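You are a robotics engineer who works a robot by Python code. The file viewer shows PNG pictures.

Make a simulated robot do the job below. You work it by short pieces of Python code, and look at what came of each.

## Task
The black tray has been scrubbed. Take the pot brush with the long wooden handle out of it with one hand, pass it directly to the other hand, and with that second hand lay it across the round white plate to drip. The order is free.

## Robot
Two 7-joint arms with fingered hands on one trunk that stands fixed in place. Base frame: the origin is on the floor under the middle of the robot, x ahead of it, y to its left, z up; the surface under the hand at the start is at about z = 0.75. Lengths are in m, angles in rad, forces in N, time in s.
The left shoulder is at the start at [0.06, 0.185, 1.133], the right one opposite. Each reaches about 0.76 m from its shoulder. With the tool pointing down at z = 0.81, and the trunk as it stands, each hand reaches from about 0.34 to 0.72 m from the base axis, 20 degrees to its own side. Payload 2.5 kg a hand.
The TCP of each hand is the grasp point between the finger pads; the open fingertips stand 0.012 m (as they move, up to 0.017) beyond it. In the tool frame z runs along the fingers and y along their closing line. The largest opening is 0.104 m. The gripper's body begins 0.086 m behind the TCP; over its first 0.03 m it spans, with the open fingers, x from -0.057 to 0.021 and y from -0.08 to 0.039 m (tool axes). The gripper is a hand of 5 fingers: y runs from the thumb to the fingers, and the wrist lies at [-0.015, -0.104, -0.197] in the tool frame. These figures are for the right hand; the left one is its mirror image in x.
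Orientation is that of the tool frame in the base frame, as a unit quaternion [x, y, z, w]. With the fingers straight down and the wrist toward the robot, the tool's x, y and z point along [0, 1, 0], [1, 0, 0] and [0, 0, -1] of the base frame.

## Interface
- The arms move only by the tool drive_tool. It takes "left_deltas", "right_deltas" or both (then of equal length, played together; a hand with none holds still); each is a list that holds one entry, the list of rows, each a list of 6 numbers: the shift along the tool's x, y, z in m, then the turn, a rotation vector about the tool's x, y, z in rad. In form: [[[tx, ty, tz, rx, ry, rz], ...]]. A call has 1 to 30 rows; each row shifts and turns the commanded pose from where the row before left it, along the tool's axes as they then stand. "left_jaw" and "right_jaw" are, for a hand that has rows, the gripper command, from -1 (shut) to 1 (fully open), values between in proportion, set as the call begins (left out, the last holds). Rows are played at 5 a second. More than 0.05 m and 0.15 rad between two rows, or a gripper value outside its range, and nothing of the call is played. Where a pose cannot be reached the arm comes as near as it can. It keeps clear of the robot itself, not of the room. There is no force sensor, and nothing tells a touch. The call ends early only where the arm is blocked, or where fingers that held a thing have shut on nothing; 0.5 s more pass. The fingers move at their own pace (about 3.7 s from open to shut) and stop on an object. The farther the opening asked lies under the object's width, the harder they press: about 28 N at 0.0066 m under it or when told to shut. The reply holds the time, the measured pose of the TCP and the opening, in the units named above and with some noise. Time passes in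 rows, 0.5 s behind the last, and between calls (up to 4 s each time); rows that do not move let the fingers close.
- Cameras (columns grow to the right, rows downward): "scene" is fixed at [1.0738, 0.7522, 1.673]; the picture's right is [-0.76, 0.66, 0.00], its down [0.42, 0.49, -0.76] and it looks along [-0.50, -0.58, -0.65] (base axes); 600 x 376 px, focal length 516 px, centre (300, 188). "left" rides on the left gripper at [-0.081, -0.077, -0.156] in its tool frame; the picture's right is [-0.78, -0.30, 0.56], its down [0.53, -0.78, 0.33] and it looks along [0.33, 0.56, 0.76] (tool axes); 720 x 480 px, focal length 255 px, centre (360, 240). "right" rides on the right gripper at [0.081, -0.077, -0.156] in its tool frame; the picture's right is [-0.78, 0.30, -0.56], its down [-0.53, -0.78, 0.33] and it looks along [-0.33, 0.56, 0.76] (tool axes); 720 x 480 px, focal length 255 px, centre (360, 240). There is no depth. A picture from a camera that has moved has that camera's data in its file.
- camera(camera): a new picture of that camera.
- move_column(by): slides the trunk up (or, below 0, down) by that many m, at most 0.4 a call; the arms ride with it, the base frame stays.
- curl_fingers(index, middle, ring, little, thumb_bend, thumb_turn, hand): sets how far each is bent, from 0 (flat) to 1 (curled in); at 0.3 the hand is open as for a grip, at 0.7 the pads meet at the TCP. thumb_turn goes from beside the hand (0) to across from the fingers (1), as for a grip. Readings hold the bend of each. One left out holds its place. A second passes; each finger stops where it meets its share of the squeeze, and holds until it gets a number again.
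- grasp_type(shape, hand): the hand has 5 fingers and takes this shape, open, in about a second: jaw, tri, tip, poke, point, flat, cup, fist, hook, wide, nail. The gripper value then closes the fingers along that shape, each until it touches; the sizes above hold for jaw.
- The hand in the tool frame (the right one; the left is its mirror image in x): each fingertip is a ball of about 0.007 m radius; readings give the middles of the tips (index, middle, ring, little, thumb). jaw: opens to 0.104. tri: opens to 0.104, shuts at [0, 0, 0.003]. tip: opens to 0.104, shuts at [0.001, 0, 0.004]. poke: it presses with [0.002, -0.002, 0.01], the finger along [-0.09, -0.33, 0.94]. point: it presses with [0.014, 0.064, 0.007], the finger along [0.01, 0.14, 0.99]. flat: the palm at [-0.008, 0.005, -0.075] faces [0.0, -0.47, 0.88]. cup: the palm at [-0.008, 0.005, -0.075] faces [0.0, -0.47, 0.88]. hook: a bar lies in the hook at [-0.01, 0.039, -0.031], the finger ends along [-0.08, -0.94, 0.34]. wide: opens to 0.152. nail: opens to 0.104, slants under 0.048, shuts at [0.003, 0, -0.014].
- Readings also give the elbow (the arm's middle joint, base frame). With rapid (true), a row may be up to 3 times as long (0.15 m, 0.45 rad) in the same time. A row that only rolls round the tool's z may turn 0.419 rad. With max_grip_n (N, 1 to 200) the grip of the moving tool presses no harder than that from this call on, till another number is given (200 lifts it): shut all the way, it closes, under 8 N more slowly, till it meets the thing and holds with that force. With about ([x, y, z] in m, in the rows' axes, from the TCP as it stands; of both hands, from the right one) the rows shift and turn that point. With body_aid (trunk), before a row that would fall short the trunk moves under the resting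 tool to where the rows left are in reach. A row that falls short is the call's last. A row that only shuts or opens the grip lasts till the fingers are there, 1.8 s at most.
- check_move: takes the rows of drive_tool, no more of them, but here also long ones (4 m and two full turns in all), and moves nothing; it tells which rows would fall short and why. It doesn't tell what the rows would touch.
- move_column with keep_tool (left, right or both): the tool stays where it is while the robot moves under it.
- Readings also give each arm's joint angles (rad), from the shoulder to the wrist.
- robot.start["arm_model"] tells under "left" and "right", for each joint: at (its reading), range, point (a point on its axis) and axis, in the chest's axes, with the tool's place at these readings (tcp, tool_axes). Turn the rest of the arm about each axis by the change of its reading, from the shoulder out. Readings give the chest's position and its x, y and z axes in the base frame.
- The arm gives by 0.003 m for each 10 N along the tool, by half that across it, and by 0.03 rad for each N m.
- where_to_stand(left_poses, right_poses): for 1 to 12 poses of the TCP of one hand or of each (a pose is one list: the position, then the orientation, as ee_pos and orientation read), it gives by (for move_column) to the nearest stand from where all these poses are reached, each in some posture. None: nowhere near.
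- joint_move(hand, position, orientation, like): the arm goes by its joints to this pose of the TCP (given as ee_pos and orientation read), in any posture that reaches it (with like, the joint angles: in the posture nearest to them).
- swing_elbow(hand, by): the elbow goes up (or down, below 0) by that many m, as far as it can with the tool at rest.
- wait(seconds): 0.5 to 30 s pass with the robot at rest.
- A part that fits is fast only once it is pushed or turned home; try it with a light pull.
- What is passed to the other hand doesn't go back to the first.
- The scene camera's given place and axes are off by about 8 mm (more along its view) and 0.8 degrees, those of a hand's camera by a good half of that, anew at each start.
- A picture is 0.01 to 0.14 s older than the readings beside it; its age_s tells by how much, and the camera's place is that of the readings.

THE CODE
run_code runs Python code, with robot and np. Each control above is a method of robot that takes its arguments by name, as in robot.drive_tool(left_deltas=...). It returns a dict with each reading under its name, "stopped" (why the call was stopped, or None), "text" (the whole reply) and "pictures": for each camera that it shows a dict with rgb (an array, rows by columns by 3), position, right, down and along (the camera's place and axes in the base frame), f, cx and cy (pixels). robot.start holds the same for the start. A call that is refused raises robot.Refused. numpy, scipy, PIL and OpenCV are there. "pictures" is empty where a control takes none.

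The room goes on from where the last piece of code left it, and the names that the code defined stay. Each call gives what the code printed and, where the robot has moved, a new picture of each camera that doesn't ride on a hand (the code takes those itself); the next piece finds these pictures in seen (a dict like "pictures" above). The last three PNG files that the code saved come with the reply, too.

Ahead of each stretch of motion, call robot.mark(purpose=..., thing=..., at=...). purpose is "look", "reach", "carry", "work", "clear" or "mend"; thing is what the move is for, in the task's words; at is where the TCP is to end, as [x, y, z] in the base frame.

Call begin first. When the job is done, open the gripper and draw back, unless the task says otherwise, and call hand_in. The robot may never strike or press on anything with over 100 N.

Request:
begin()

```text
The code runs in /workdir/runs/start0.
time: 0.0
left_ee_pos: [0.483, 0.2544, 1.0419]
left_orientation: [0.707, 0.707, 0.0, 0.001]
left_width: 0.1035
left_shape: jaw
left_bend: [0.3, 0.3, 0.3, 0.3, 0.3, 0.97]
left_fingertips: [[-0.0056, 0.0573, 0.0028], [0.0108, 0.0586, 0.0037], [0.0284, 0.0592, 0.0], [0.043, 0.057, -0.0192], [0.0002, -0.0585, 0.0017]]
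left_joint angles: [1.065, 0.864, -0.442, 1.873, 0.974, -1.819, 0.532]
left_elbow: [0.2302, 0.387, 1.0604]
right_ee_pos: [0.5097, -0.1482, 1.0165]
right_orientation: [0.707, 0.707, 0.0, 0.0]
right_width: 0.1038
right_shape: jaw
right_bend: [0.3, 0.3, 0.3, 0.3, 0.3, 0.97]
right_fingertips: [[0.0055, 0.0579, 0.0039], [-0.0107, 0.0589, 0.0035], [-0.0278, 0.0583, -0.0003], [-0.0427, 0.0577, -0.0199], [0.0003, -0.0586, 0.0023]]
right_joint angles: [1.403, 0.756, -1.054, 1.827, -2.136, 1.614, -2.236]
right_elbow: [0.2666, -0.3594, 1.1065]
trunk travel left (down, up): [-0.528, 0.412]
chest position: [0.0004, 0.0002, 1.1322]
chest axes: [[1.0, -0.0002, 0.0], [0.0002, 1.0, 0.0], [0.0, 0.0, 1.0]]
at 0 s; pictures: scene
```

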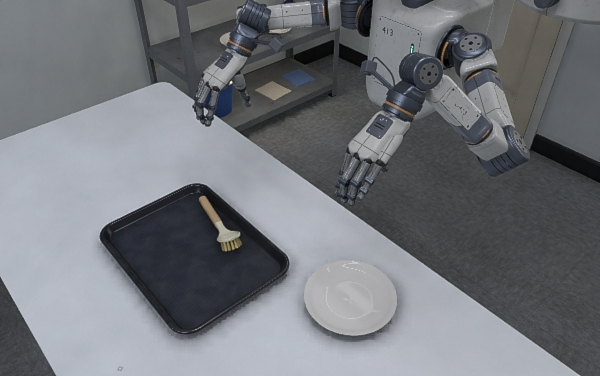

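```python
from PIL import Image
import json
print(robot.start.keys())
print(robot.start['text'])
print(robot.start['arm_model'])
P={}
for c in ['scene','left','right']:
    r=robot.camera(camera=c)
    p=r['pictures'][c]; P[c]=p
    print(c,{k:v for k,v in p.items() if k!='rgb'})
    im=Image.fromarray(p['rgb'])
    im=im.resize((im.width*2,im.height*2),Image.LANCZOS)
    im.save(c+'.png')
```

```text
dict_keys(['stopped', 'text', 'time', 'left_ee_pos', 'left_orientation', 'left_width', 'left_shape', 'left_bend', 'left_fingertips', 'left_joint angles', 'left_elbow', 'right_ee_pos', 'right_orientation', 'right_width', 'right_shape', 'right_bend', 'right_fingertips', 'right_joint angles', 'right_elbow', 'trunk travel left (down, up)', 'chest position', 'chest axes', 'pictures', 'arm_model'])
time: 0.0
left_ee_pos: [0.483, 0.2544, 1.0419]
left_orientation: [0.707, 0.707, 0.0, 0.001]
left_width: 0.1035
left_shape: jaw
left_bend: [0.3, 0.3, 0.3, 0.3, 0.3, 0.97]
left_fingertips: [[-0.0056, 0.0573, 0.0028], [0.0108, 0.0586, 0.0037], [0.0284, 0.0592, 0.0], [0.043, 0.057, -0.0192], [0.0002, -0.0585, 0.0017]]
left_joint angles: [1.065, 0.864, -0.442, 1.873, 0.974, -1.819, 0.532]
left_elbow: [0.2302, 0.387, 1.0604]
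right_ee_pos: [0.5097, -0.1482, 1.0165]
right_orientation: [0.707, 0.707, 0.0, 0.0]
right_width: 0.1038
right_shape: jaw
right_bend: [0.3, 0.3, 0.3, 0.3, 0.3, 0.97]
right_fingertips: [[0.0055, 0.0579, 0.0039], [-0.0107, 0.0589, 0.0035], [-0.0278, 0.0583, -0.0003], [-0.0427, 0.0577, -0.0199], [0.0003, -0.0586, 0.0023]]
right_joint angles: [1.403, 0.756, -1.054, 1.827, -2.136, 1.614, -2.236]
right_elbow: [0.2666, -0.3594, 1.1065]
trunk travel left (down, up): [-0.528, 0.412]
chest position: [0.0004, 0.0002, 1.1322]
chest axes: [[1.0, -0.0002, 0.0], [0.0002, 1.0, 0.0], [0.0, 0.0, 1.0]]
{'left': {'at': [1.065, 0.86429, -0.44157, 1.87344, 0.97477, -1.81846, 0.53285], 'range': [[-1.15192, 2.96706], [-0.40143, 2.56563], [-2.56563, 2.56563], [0.03491, 2.51327], [-2.86234, 2.86234], [-2.00713, 2.00713], [-3.00197, 3.00197]], 'point': [[0.06, 0.1262, 0.0], [0.06, 0.185, 0.0], [0.106, 0.2466, -0.0255], [0.2278, 0.3848, -0.0722], [0.2862, 0.3568, -0.0164], [0.3782, 0.2699, 0.1071], [0.4113, 0.2699, 0.0632]], 'axis': [[0.0, -1.0, 0.0], [0.4844, 0.0, 0.8748], [-0.5679, -0.7606, 0.3145], [0.3945, -0.5869, -0.707], [-0.5202, 0.4916, -0.6984], [-0.4053, -0.8619, -0.3048], [-0.6012, 0.0002, 0.7991]], 'slides': [False, False, False, False, False, False, False], 'tcp': [0.4825, 0.2548, -0.0902], 'tool_axes': [[-0.0007, 1.0, -0.0007], [1.0, 0.0007, -0.0007], [-0.0007, -0.0007, -1.0]]}, 'right': {'at': [1.40307, 0.75538, -1.05348, 1.82736, -2.13576, 1.61495, -2.23612], 'range': [[-1.15192, 2.96706], [-0.40143, 2.56563], [-2.56563, 2.56563], [0.03491, 2.51327], [-2.86234, 2.86234], [-2.00713, 2.00713], [-3.00197, 3.00197]], 'point': [[0.06, -0.1262, 0.0], [0.06, -0.185, 0.0], [0.1181, -0.2405, -0.0098], [0.2672, -0.3575, -0.025], [0.3233, -0.3021, 0.0084], [0.4056, -0.1632, 0.0802], [0.4387, -0.1631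, 0.0363]], 'axis': [[0.0, -1.0, 0.0], [-0.1669, 0.0, -0.986], [0.7178, -0.6856, -0.1215], [-0.1892, -0.36, 0.9136], [0.466, 0.786, 0.4063], [-0.6287, 0.6172, -0.473], [0.6014, 0.0003, -0.7989]], 'slides': [False, False, False, False, False, False, False], 'tcp': [0.51, -0.1481, -0.1171], 'tool_axes': [[-0.0002, 1.0, 0.0002], [1.0, 0.0002, -0.0005], [-0.0005, 0.0002, -1.0]]}}
scene {'position': array([1.0738, 0.7522, 1.673 ]), 'right': array([-0.7556,  0.6551,  0.    ]), 'down': array([ 0.4248,  0.4899, -0.7613]), 'along': array([-0.4987, -0.5752, -0.6484]), 'f': 516.5, 'cx': 300.0, 'cy': 188.0, 'age_s': 0.112}
left {'position': array([0.4058, 0.1734, 1.1999]), 'right': array([-0.2975, -0.7769, -0.555 ]), 'down': array([-0.7767,  0.5349, -0.3325]), 'along': array([ 0.5552,  0.3322, -0.7626]), 'f': 254.9, 'cx': 360.0, 'cy': 240.0, 'age_s': 0.116}
right {'position': array([ 0.4316, -0.0648,  1.1721]), 'right': array([ 0.2966, -0.7752,  0.5577]), 'down': array([-0.7764, -0.5359, -0.3318]), 'along': array([ 0.556 , -0.3346, -0.7609]), 'f': 254.9, 'cx': 360.0, 'cy': 240.0, 'age_s': 0.125}
at 0 s; pictures: scene.png, left.png, right.png
```

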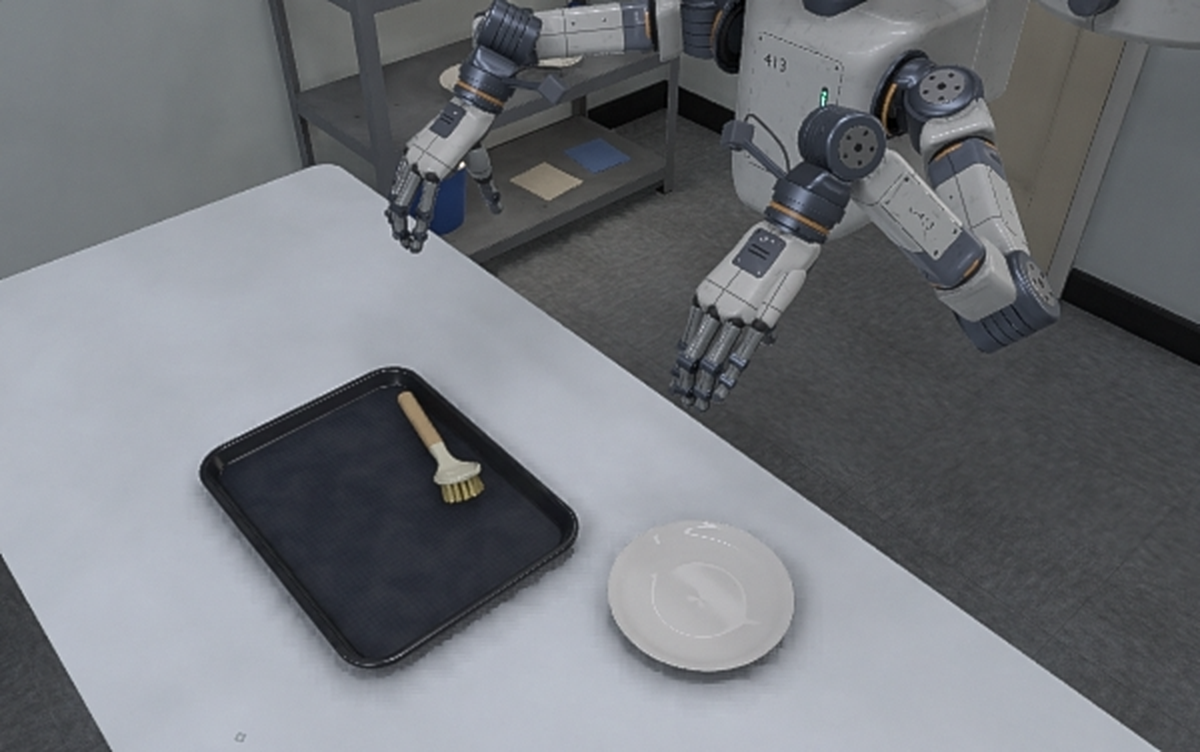

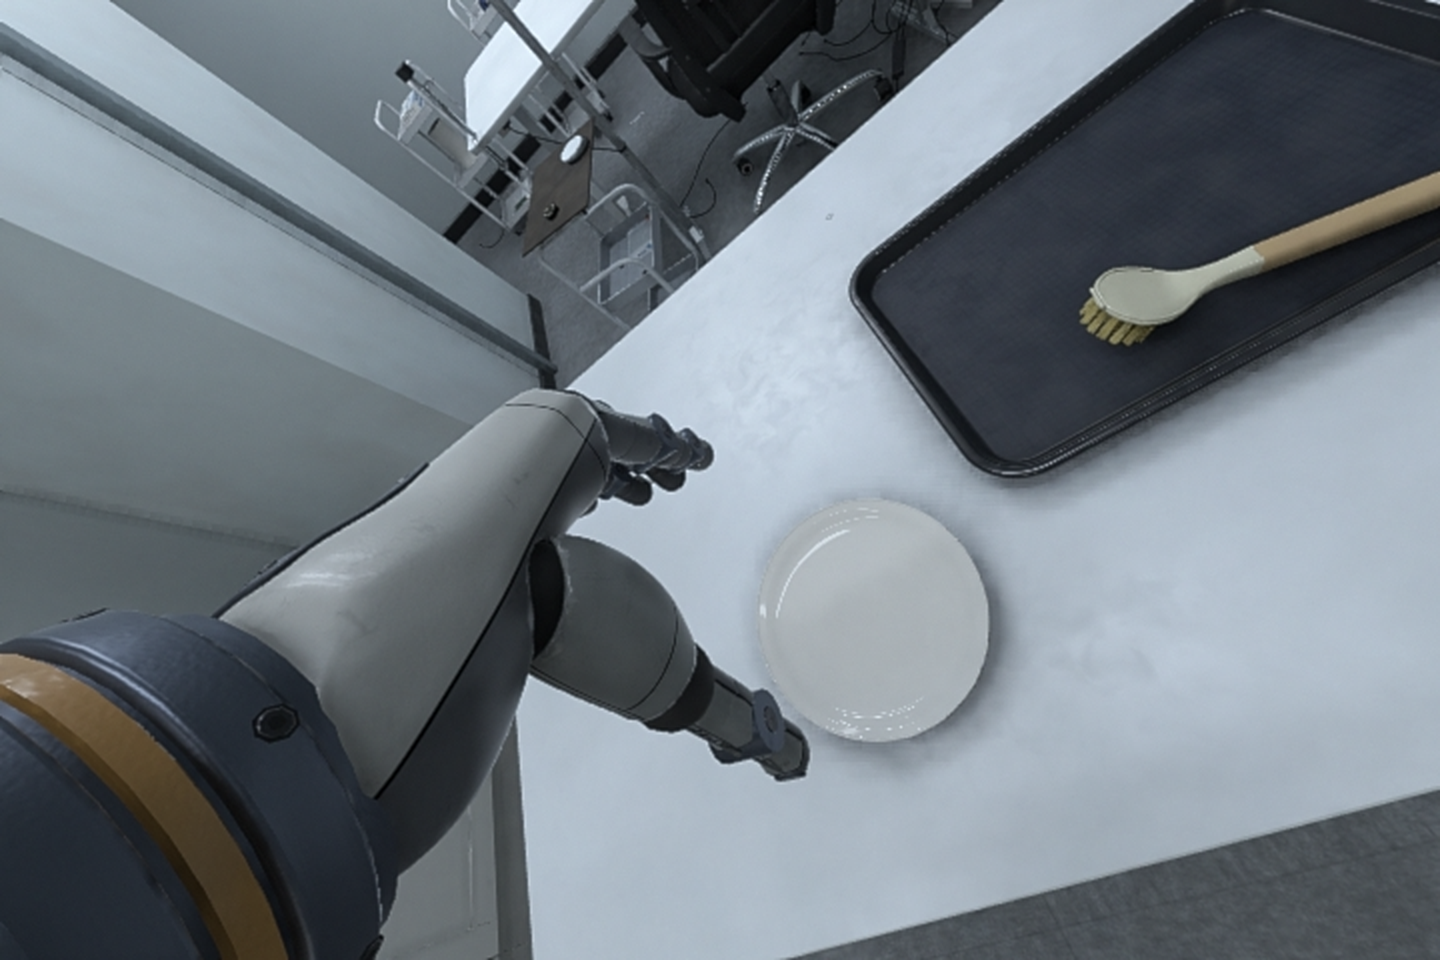

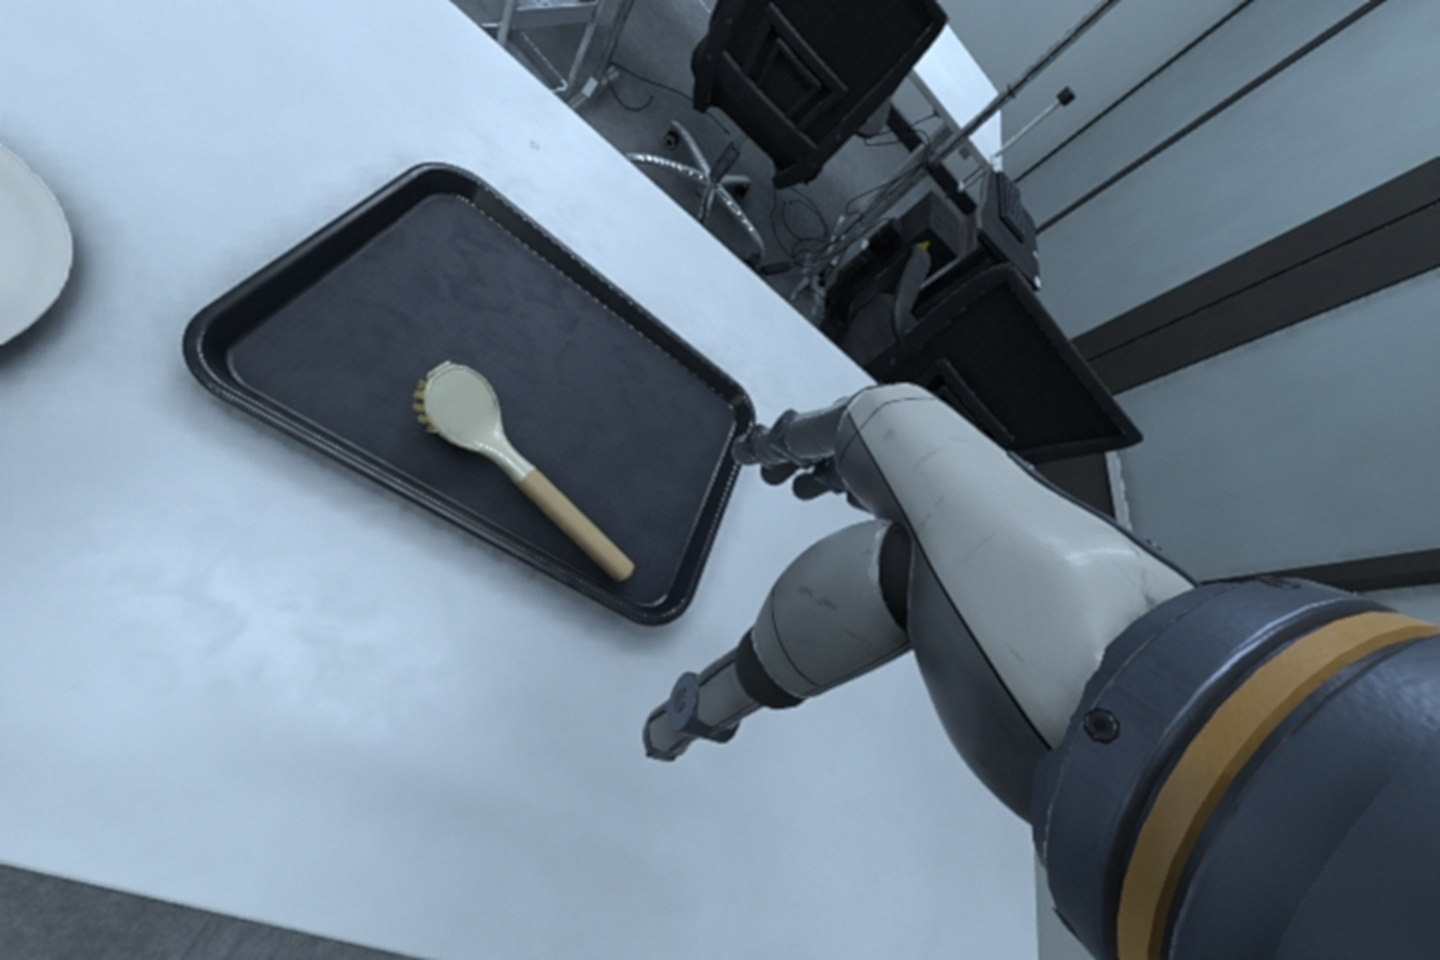

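```python
from PIL import ImageDraw
def crop(p,box,s,name,step=10):
    im=Image.fromarray(p['rgb']).crop(box); im=im.resize((im.width*s,im.height*s),Image.BICUBIC)
    d=ImageDraw.Draw(im)
    for x in range((box[0]//step+1)*step,box[2],step):
        d.line([((x-box[0])*s,0),((x-box[0])*s,8)],fill=(255,0,0)); d.text(((x-box[0])*s+2,8),str(x),fill=(255,0,0))
    for y in range((box[1]//step+1)*step,box[3],step):
        d.line([(0,(y-box[1])*s),(8,(y-box[1])*s)],fill=(255,0,0)); d.text((10,(y-box[1])*s-4),str(y),fill=(255,0,0))
    im.save(name)
crop(P['scene'],(170,175,290,275),10,'a.png')
crop(P['left'],(520,60,720,200),7,'b.png')
crop(P['right'],(190,165,350,325),7,'c.png')
```

```text
at 0 s; pictures: a.png, b.png, c.png
```

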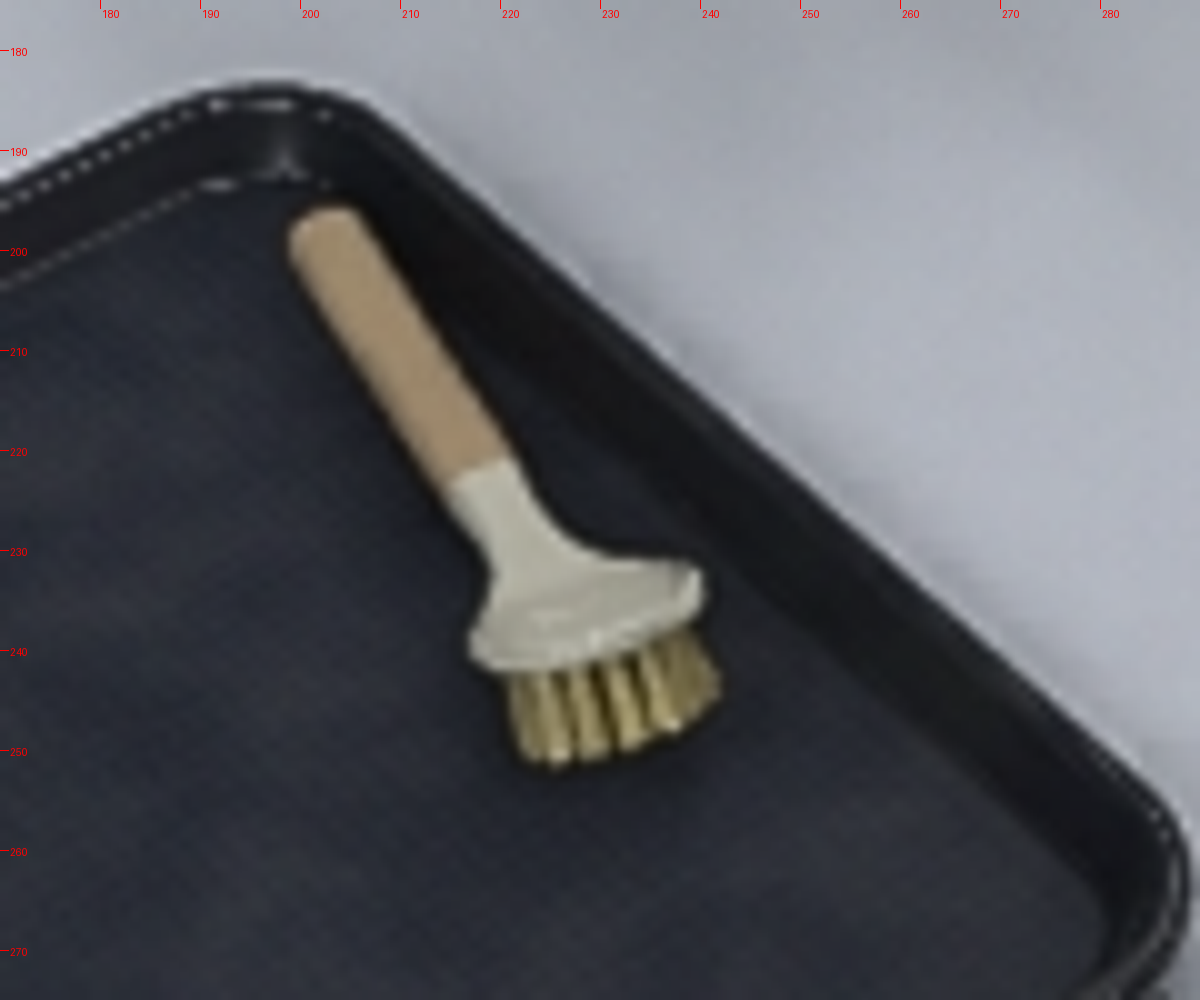

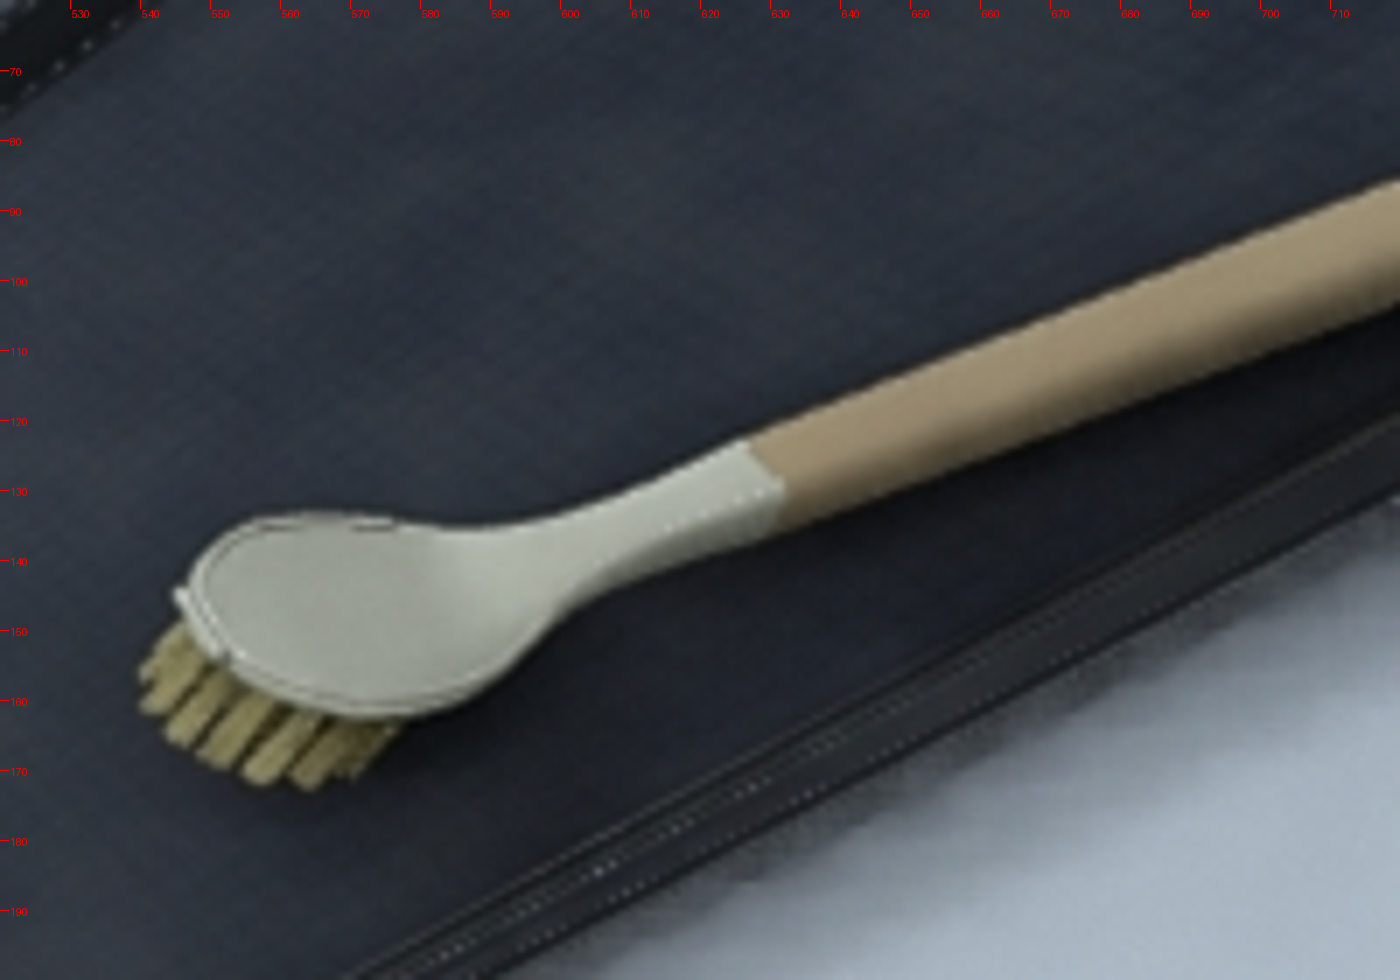

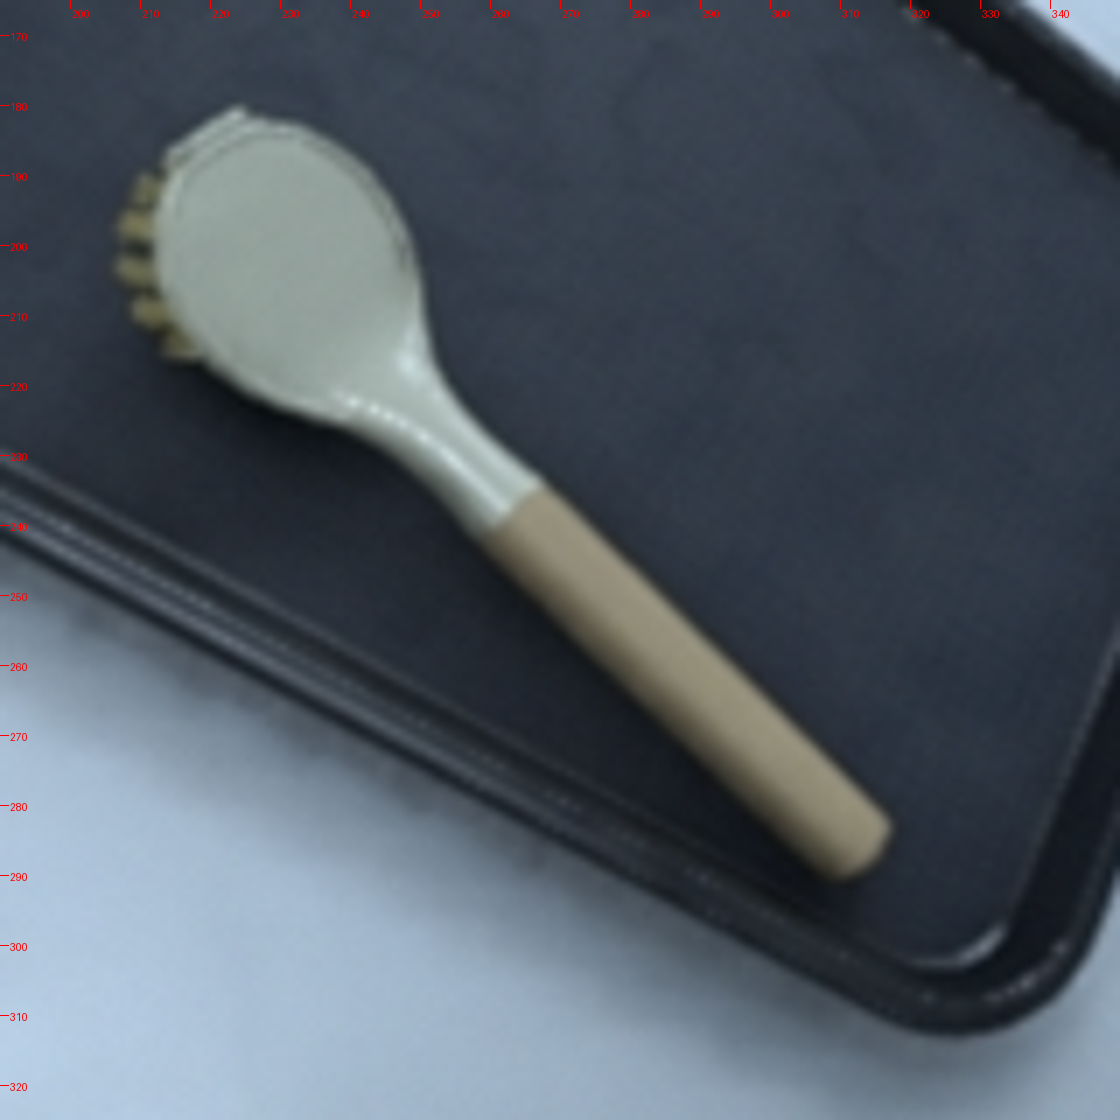

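```python
np.set_printoptions(precision=4,suppress=True)
def ray(p,u,v):
    d=p['along']+p['right']*(u-p['cx'])/p['f']+p['down']*(v-p['cy'])/p['f']
    return np.array(p['position']),d/np.linalg.norm(d)
def onz(p,u,v,z):
    o,d=ray(p,u,v); return o+d*(z-o[2])/d[2]
def proj(p,X):
    q=np.asarray(X)-p['position']; z=q@p['along']
    return np.stack([p['cx']+p['f']*(q@p['right'])/z,p['cy']+p['f']*(q@p['down'])/z],-1)
def tri(obs):
    A=np.zeros((3,3));b=np.zeros(3)
    for p,u,v in obs:
        o,d=ray(p,u,v);M=np.eye(3)-np.outer(d,d);A+=M;b+=M@o
    X=np.linalg.solve(A,b)
    return X,[np.round(proj(p,X)-[u,v],1) for p,u,v in obs]
S,L,Rr=P['scene'],P['left'],P['right']
print('collar',tri([(S,218,223),(L,629,129.5),(Rr,263,237.7)]))
print('collar LR',tri([(L,629,129.5),(Rr,263,237.7)]))
print('collar SR',tri([(S,218,223),(Rr,263,237.7)]))
print('end',tri([(S,202.3,198),(Rr,313,286.5)]))
print('nose',tri([(S,231,238.5),(L,548,149),(Rr,219,183.5)]))
print('nose LR',tri([(L,548,149),(Rr,219,183.5)]))
print('headc',tri([(S,228,235.5),(L,570,147),(Rr,231,202.5)]))
print('mark',tri([(S,120,368.5),(L,414.5,108.2),(Rr,267,72.7)]))
print('mark LR',tri([(L,414.5,108.2),(Rr,267,72.7)]))
for z in (0.75,0.77):
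    print('plate S',[onz(S,u/2,v/2,z) for u,v in [(608,595),(795,597),(702,520),(705,671)]])
    print('plate L',[onz(L,u/2,v/2,z) for u,v in [(758,620),(989,620),(873,498),(877,742)]])
    print('tray R',[onz(Rr,u/2,v/2,z) for u,v in [(186,350),(430,164),(755,410),(655,624)]])
    print('tray S',[onz(S,u/2,v/2,z) for u,v in [(579,530),(370,668),(199,473),(395,367)]])
```

```text
collar (array([ 0.618 , -0.0832,  0.7666]), [array([ 1.1, -0.3]), array([-4.5, -0.4]), array([1.6, 2.1])])
collar LR (array([ 0.6111, -0.0789,  0.7787]), [array([-1.5, -1.5]), array([-1. ,  1.5])])
collar SR (array([ 0.6205, -0.0807,  0.7683]), [array([0.8, 0.2]), array([ 1.3, -0.3])])
end (array([ 0.594 , -0.196 ,  0.7588]), [array([0.7, 0.3]), array([ 1.2, -0.3])])
nose (array([0.6414, 0.0113, 0.8005]), [array([ 1.2, -0.2]), array([-2.6, -0.4]), array([1.9, 1.7])])
nose LR (array([0.6355, 0.0127, 0.8087]), [array([-0.7, -0.9]), array([-0.7,  1. ])])
headc (array([ 0.6333, -0.015 ,  0.7848]), [array([ 1.1, -0.2]), array([-2.9, -0.5]), array([1.7, 1.7])])
mark (array([0.9844, 0.1057, 0.7405]), [array([-0.1, -0.8]), array([-1.3,  1.1]), array([1. , 1.1])])
mark LR (array([0.9693, 0.1037, 0.7526]), [array([-0., -0.]), array([-0.1,  0.1])])
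plate S [array([0.6014, 0.2208, 0.75  ]), array([0.4475, 0.3577, 0.75  ]), array([0.4449, 0.2112, 0.75  ]), array([0.5896, 0.3591, 0.75  ])]
plate L [array([0.5665, 0.3851, 0.75  ]), array([0.4784, 0.2005, 0.75  ]), array([0.6155, 0.2298, 0.75  ]), array([0.432 , 0.3232, 0.75  ])]
tray R [array([0.5801, 0.1408, 0.75  ]), array([0.8518, 0.1474, 0.75  ]), array([ 0.8574, -0.2607,  0.75  ]), array([ 0.5679, -0.2413,  0.75  ])]
tray S [array([0.565 , 0.1277, 0.75  ]), array([0.8489, 0.1295, 0.75  ]), array([ 0.8616, -0.2524,  0.75  ]), array([ 0.5669, -0.2682,  0.75  ])]
plate S [array([0.6116, 0.2323, 0.77  ]), array([0.4611, 0.3663, 0.77  ]), array([0.4585, 0.223 , 0.77  ]), array([0.6001, 0.3677, 0.77  ])]
plate L [array([0.5593, 0.3756, 0.77  ]), array([0.4751, 0.1993, 0.77  ]), array([0.6061, 0.2273, 0.77  ]), array([0.4309, 0.3166, 0.77  ])]
tray R [array([0.573 , 0.1311, 0.77  ]), array([0.8319, 0.1373, 0.77  ]), array([ 0.8372, -0.2514,  0.77  ]), array([ 0.5614, -0.233 ,  0.77  ])]
tray S [array([0.576 , 0.1412, 0.77  ]), array([0.8538, 0.143 , 0.77  ]), array([ 0.8662, -0.2306,  0.77  ]), array([ 0.5779, -0.2461,  0.77  ])]
at 0 s; pictures: none, as the robot has not moved
```

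```python
import cv2
from scipy import ndimage as ndi
from scipy.spatial.transform import Rotation as Rot
from scipy.optimize import least_squares
def avgpic(c,n=6):
    ps=[robot.camera(camera=c) for _ in range(n)]
    q=dict(ps[0]['pictures'][c])
    q['rgb']=np.mean([p['pictures'][c]['rgb'] for p in ps],0).round().astype(np.uint8)
    for k in ['position','right','down','along']:
        q[k]=np.mean([p['pictures'][c][k] for p in ps],0)
    q['name']=c
    return q,ps
for c in ['scene','left','right']:
    P[c],ps=avgpic(c)
    print(c,np.std([p['pictures'][c]['position'] for p in ps],0),P[c]['position'],ps[-1]['time'])
S,L,Rr=P['scene'],P['left'],P['right']
def gam(p,g=0.55):
    q=dict(p);q['rgb']=(255*(p['rgb']/255.)**g).astype(np.uint8);return q
crop(gam(S),(90,170,410,350),4,'a.png',20)
crop(gam(L),(360,0,720,380),3,'b.png',20)
crop(gam(Rr),(80,70,390,325),4,'c.png',20)
```

```text
Traceback (most recent call last):
  File "code4", line 16, in <module>
    print(c,np.std([p['pictures'][c]['position'] for p in ps],0),P[c]['position'],ps[-1]['time'])
                                                                                  ~~~~~~^^^^^^^^
KeyError: 'time'
at 0 s; pictures: none, as the robot has not moved
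```

```python
for c in ['scene','left','right']:
    P[c],ps=avgpic(c)
    print(c,np.std([p['pictures'][c]['position'] for p in ps],0),P[c]['position'],ps[-1]['text'])
S,L,Rr=P['scene'],P['left'],P['right']
def gam(p,g=0.55):
    q=dict(p);q['rgb']=(255*(p['rgb']/255.)**g).astype(np.uint8);return q
crop(gam(S),(90,170,410,350),4,'a.png',20)
crop(gam(L),(360,0,720,380),3,'b.png',20)
crop(gam(Rr),(80,70,390,325),4,'c.png',20)
```

```text
scene [0. 0. 0.] [1.0738 0.7522 1.673 ] taken
left [0. 0. 0.] [0.4058 0.1734 1.1999] taken
right [0. 0. 0.] [ 0.4316 -0.0648  1.1721] taken
at 0 s; pictures: a.png, b.png, c.png
```

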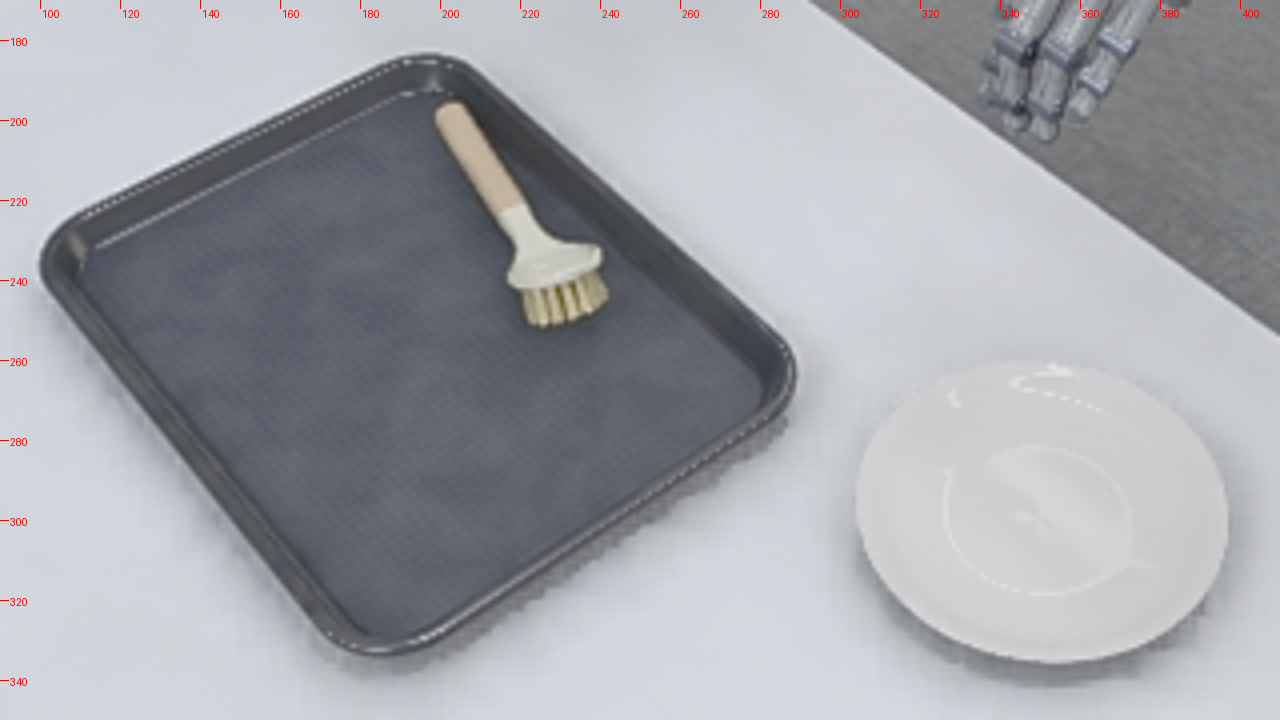

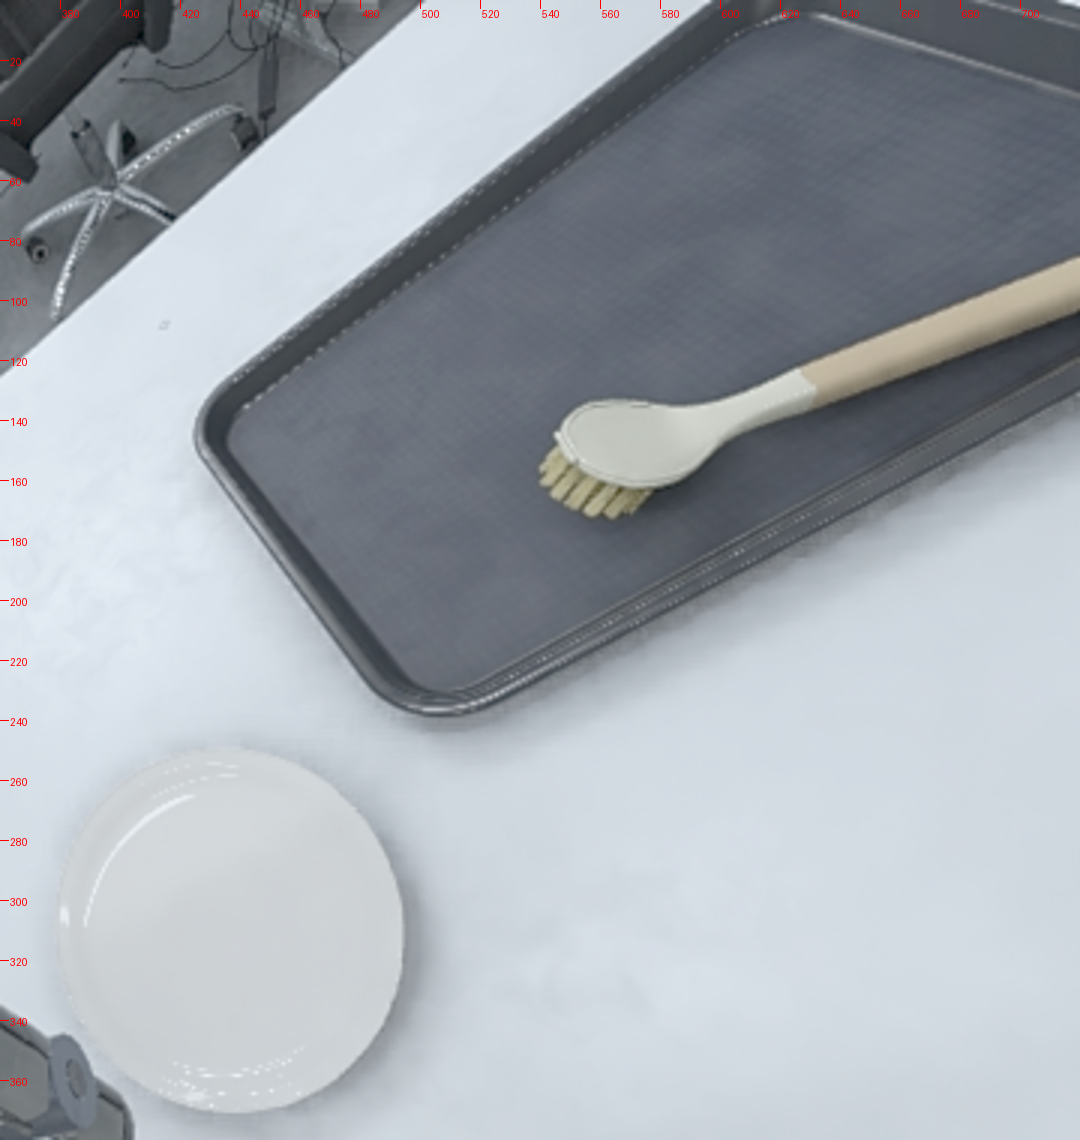

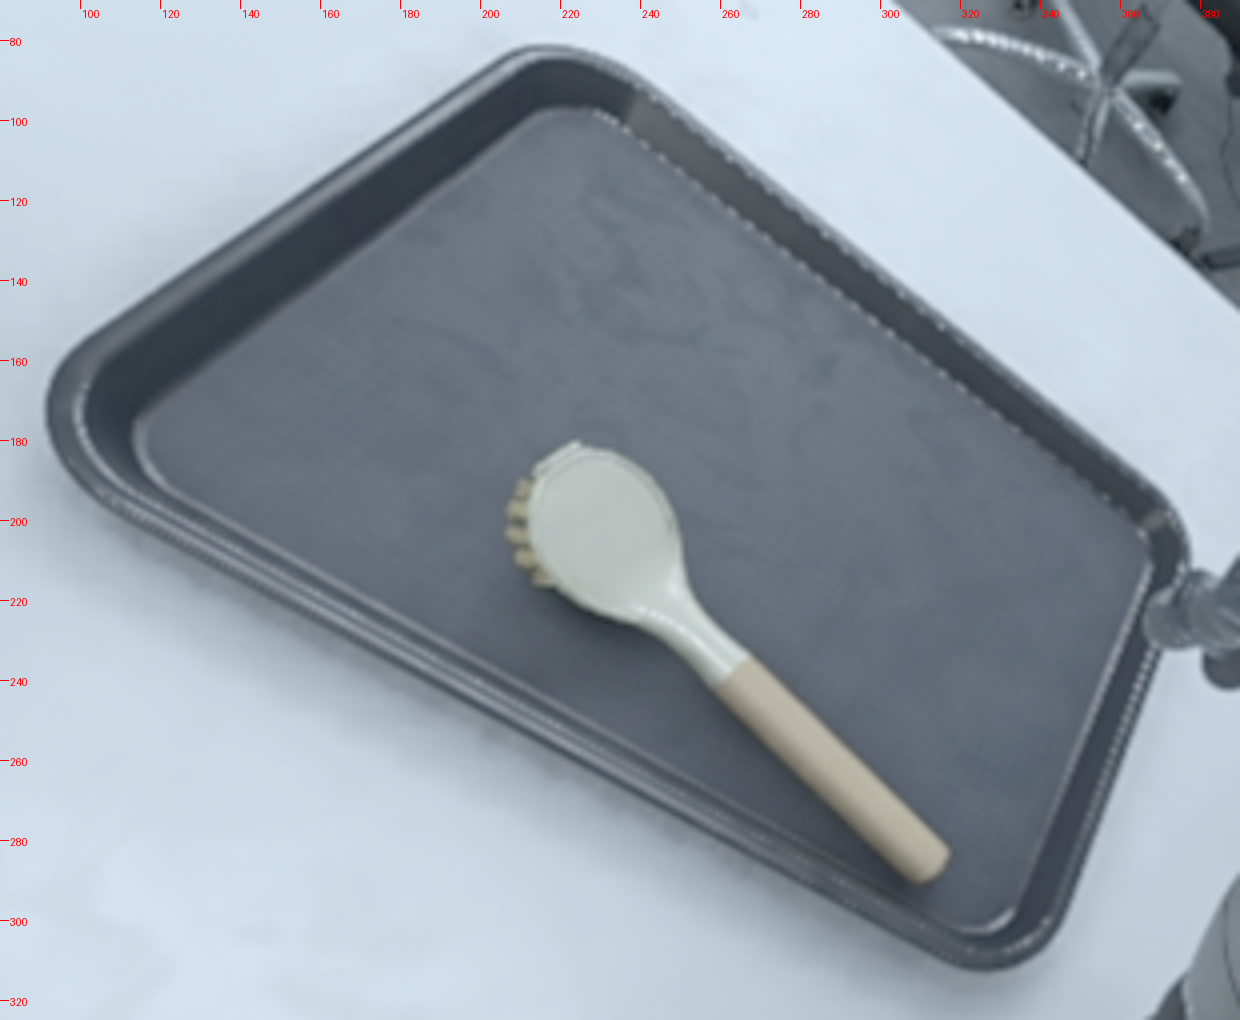

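```python
def edge_pts(p,poly,n=8,w=3.5,sign=0,chan=None):
    # subpixel edge points along a polyline (continuous pixel coords)
    g=p['rgb'].astype(float).mean(2) if chan is None else p['rgb'].astype(float)@np.array(chan)
    g=ndi.gaussian_filter(g,0.7)
    out=[]
    for a,b in zip(poly[:-1],poly[1:]):
        a=np.array(a,float);b=np.array(b,float);t=(b-a)/np.linalg.norm(b-a);nn=np.array([-t[1],t[0]])
        for s in (np.arange(n)+.5)/n:
            c=a+(b-a)*s; ks=np.arange(-w,w+.01,0.1)
            v=np.mean([ndi.map_coordinates(g,[(c[1]+j*t[1]+ks*nn[1])-.5,(c[0]+j*t[0]+ks*nn[0])-.5],order=3,mode='nearest') for j in (-1,0,1)],0)
            dv=np.gradient(v); dv=np.abs(dv) if sign==0 else dv*sign
            i=np.argmax(dv)
            if 0<i<len(ks)-1: out.append(c+ks[i]*nn)
    return np.array(out)
E={}
E['scene','tray']=np.vstack([edge_pts(S,x) for x in [[(112,221),(185,186)],[(210,189),(283,254)],[(282,274),(200,329)],[(170,326),(103,244)]]])
E['left','tray']=np.vstack([edge_pts(L,x) for x in [[(438,125),(590,5)],[(428,156),(482,226)],[(528,233),(715,134)]]])
E['right','tray']=np.vstack([edge_pts(Rr,x) for x in [[(105,152),(203,86)],[(243,92),(366,190)],[(368,240),(347,296)],[(312,308),(112,201)]]])
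E['scene','near']=edge_pts(S,[(225,123),(330,197)]).tolist()+edge_pts(S,[(365,222),(570,368)]).tolist()
E['scene','far']=edge_pts(S,[(2,282),(52,372)])
E['left','near']=edge_pts(L,[(410,476),(715,395)],n=16)
E['left','far']=np.vstack([edge_pts(L,[(290,188),(372,114)]),edge_pts(L,[(390,98),(495,5)])])
E['right','near']=edge_pts(Rr,[(3,431),(210,478)],n=16)
E['right','far']=np.vstack([edge_pts(Rr,[(230,4),(275,43)]),edge_pts(Rr,[(325,88),(430,182)])])
def ell(cx,cy,a,b,t0=0,t1=360,n=24): 
    t=np.radians(np.linspace(t0,t1,n+1)); return list(zip(cx+a*np.cos(t),cy+b*np.sin(t)))
E['scene','plate']=edge_pts(S,ell(350.7,297.7,46.8,37.8),n=1,w=3,chan=[1,0,-1])
E['left','plate']=edge_pts(L,ell(437,309.7,58,61.3),n=1,w=4,chan=[1,0,-1])
E['right','plate']=edge_pts(Rr,[(2,73),(18,87),(31,105),(36.5,124),(32,143),(19,159),(3,171)],n=2,w=3,chan=[1,0,-1])
def overlay(p,pts_list,name,s=2,box=None,r=2):
    im=Image.fromarray(p['rgb'])
    if box is None: box=(0,0,im.width,im.height)
    im=im.crop(box); im=im.resize((im.width*s,im.height*s),Image.BICUBIC); d=ImageDraw.Draw(im)
    cols=['red','lime','yellow','cyan','magenta','orange']
    for i,pts in enumerate(pts_list):
        for u,v in np.atleast_2d(pts):
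            x=(u-box[0])*s;y=(v-box[1])*s; d.ellipse([x-r,y-r,x+r,y+r],fill=cols[i%6])
    if name: im.save(name)
    return im
st=robot.start
def tips(r,h):
    return np.array(r[h+'_ee_pos'])+Rot.from_quat(r[h+'_orientation']).apply(np.array(r[h+'_fingertips']))
for c,nm in zip(['scene','left','right'],'abc'):
    tp=np.vstack([tips(st,'left'),tips(st,'right')]) if c=='scene' else tips(st,c)
    overlay(P[c],[E[c,k] for k in ['tray','near','far','plate']]+[proj(P[c],tp)],nm+'.png')
```

```text
at 0 s; pictures: a.png, b.png, c.png
```

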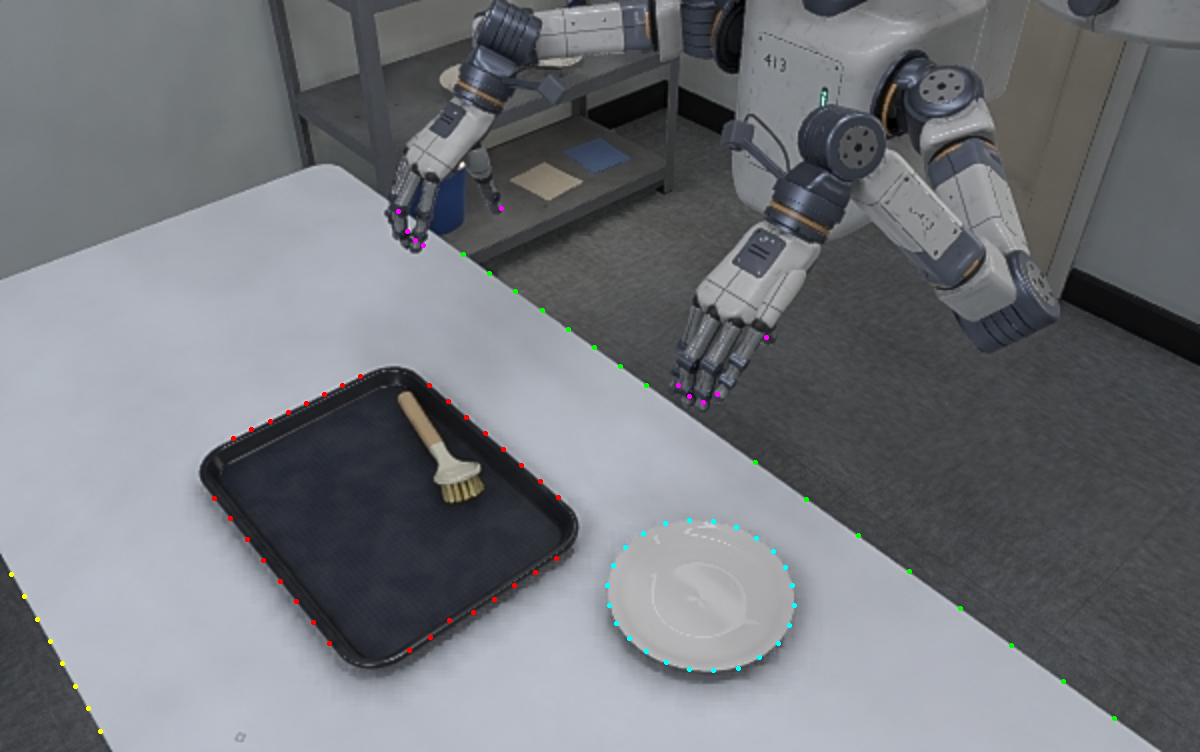

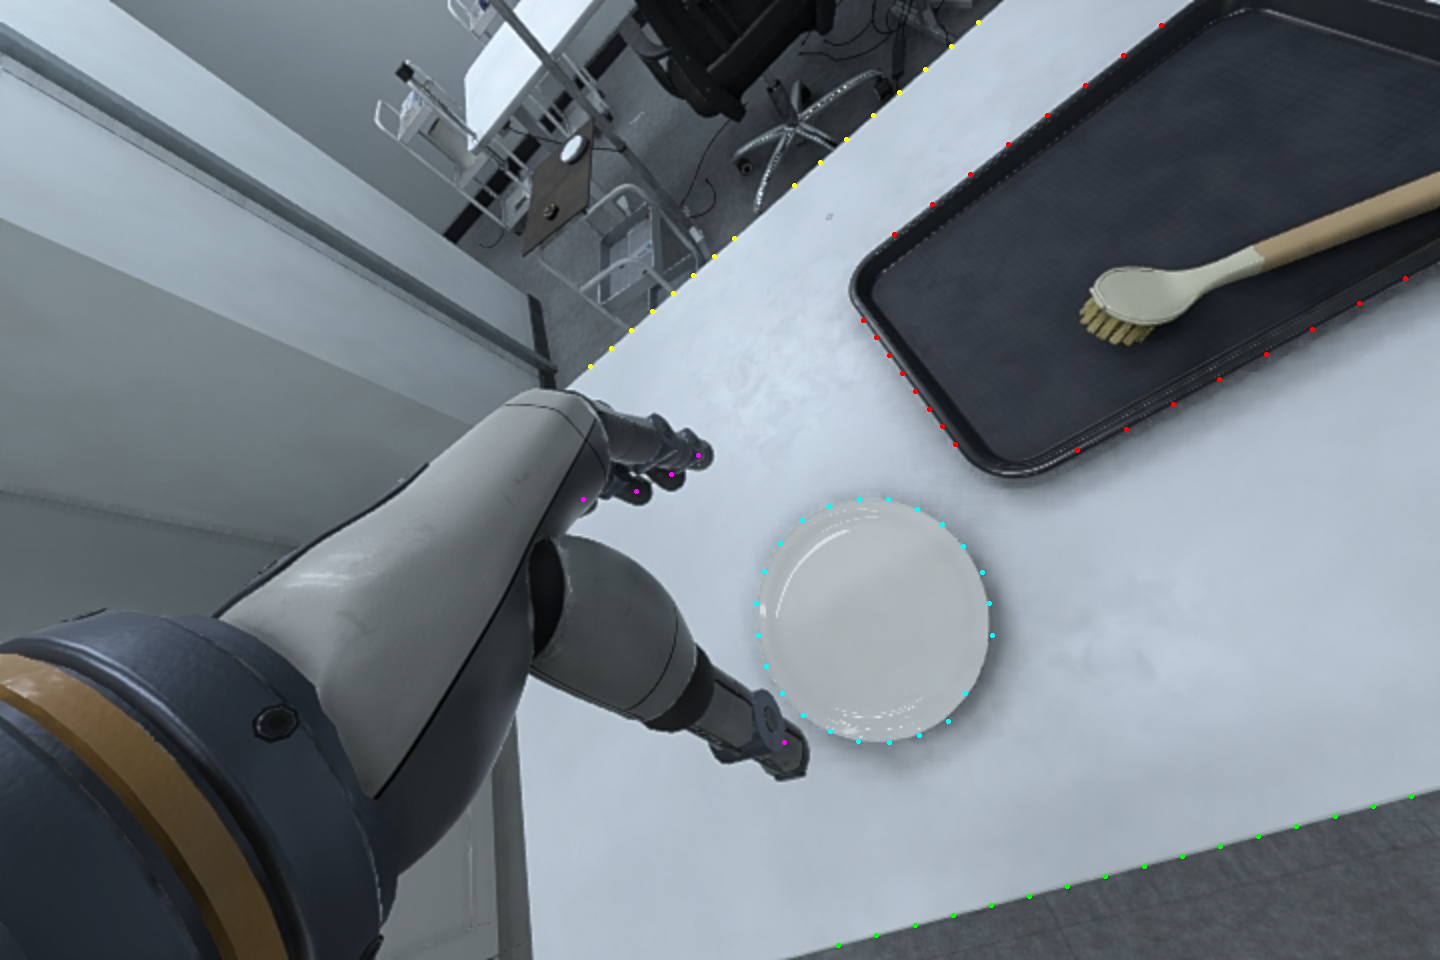

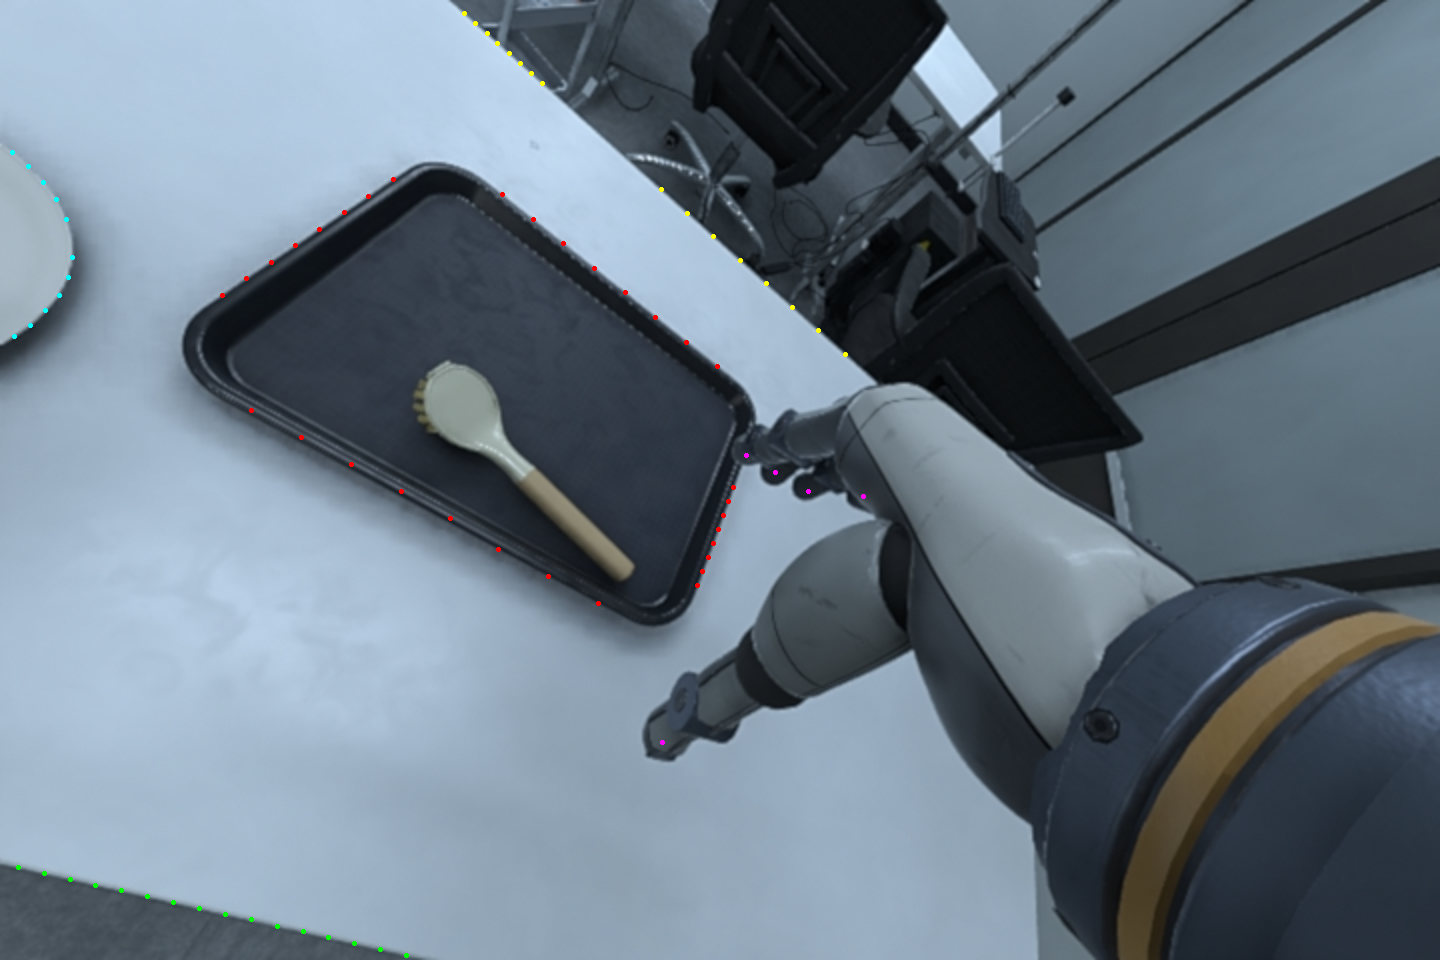

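```python
crop(gam(S),(180,70,270,135),12,'a.png',5)
crop(gam(S),(325,150,400,212),12,'b.png',5)
crop(gam(L),(280,190,420,400),5,'t1.png',10);crop(gam(Rr),(305,190,445,400),5,'t2.png',10)
def hcat(fs,name):
    ims=[Image.open(f) if isinstance(f,str) else f for f in fs];W=sum(i.width for i in ims);H=max(i.height for i in ims)
    o=Image.new('RGB',(W,H));x=0
    for i in ims:o.paste(i,(x,0));x+=i.width
    o.save(name)
hcat(['t1.png','t2.png'],'c.png')
print(proj(S,tips(st,'right')),proj(S,tips(st,'left')),proj(L,tips(st,'left')),proj(Rr,tips(st,'right')))
```

```text
[[211.9584 122.8936]
 [207.7073 120.0034]
 [203.7096 115.5209]
 [199.4232 105.6789]
 [250.9834 104.0984]] [[339.1845 192.9555]
 [344.8396 198.0169]
 [351.5103 201.4777]
 [358.9031 197.0845]
 [383.3324 168.8749]] [[349.2257 227.7259]
 [335.5155 237.0678]
 [318.4472 245.5871]
 [291.8243 249.521 ]
 [392.0742 371.3409]] [[373.4539 227.5185]
 [387.6953 236.4903]
 [404.1503 245.7544]
 [431.931  248.2683]
 [331.3338 371.2833]]
at 0 s; pictures: t1.png, t2.png, c.png
```

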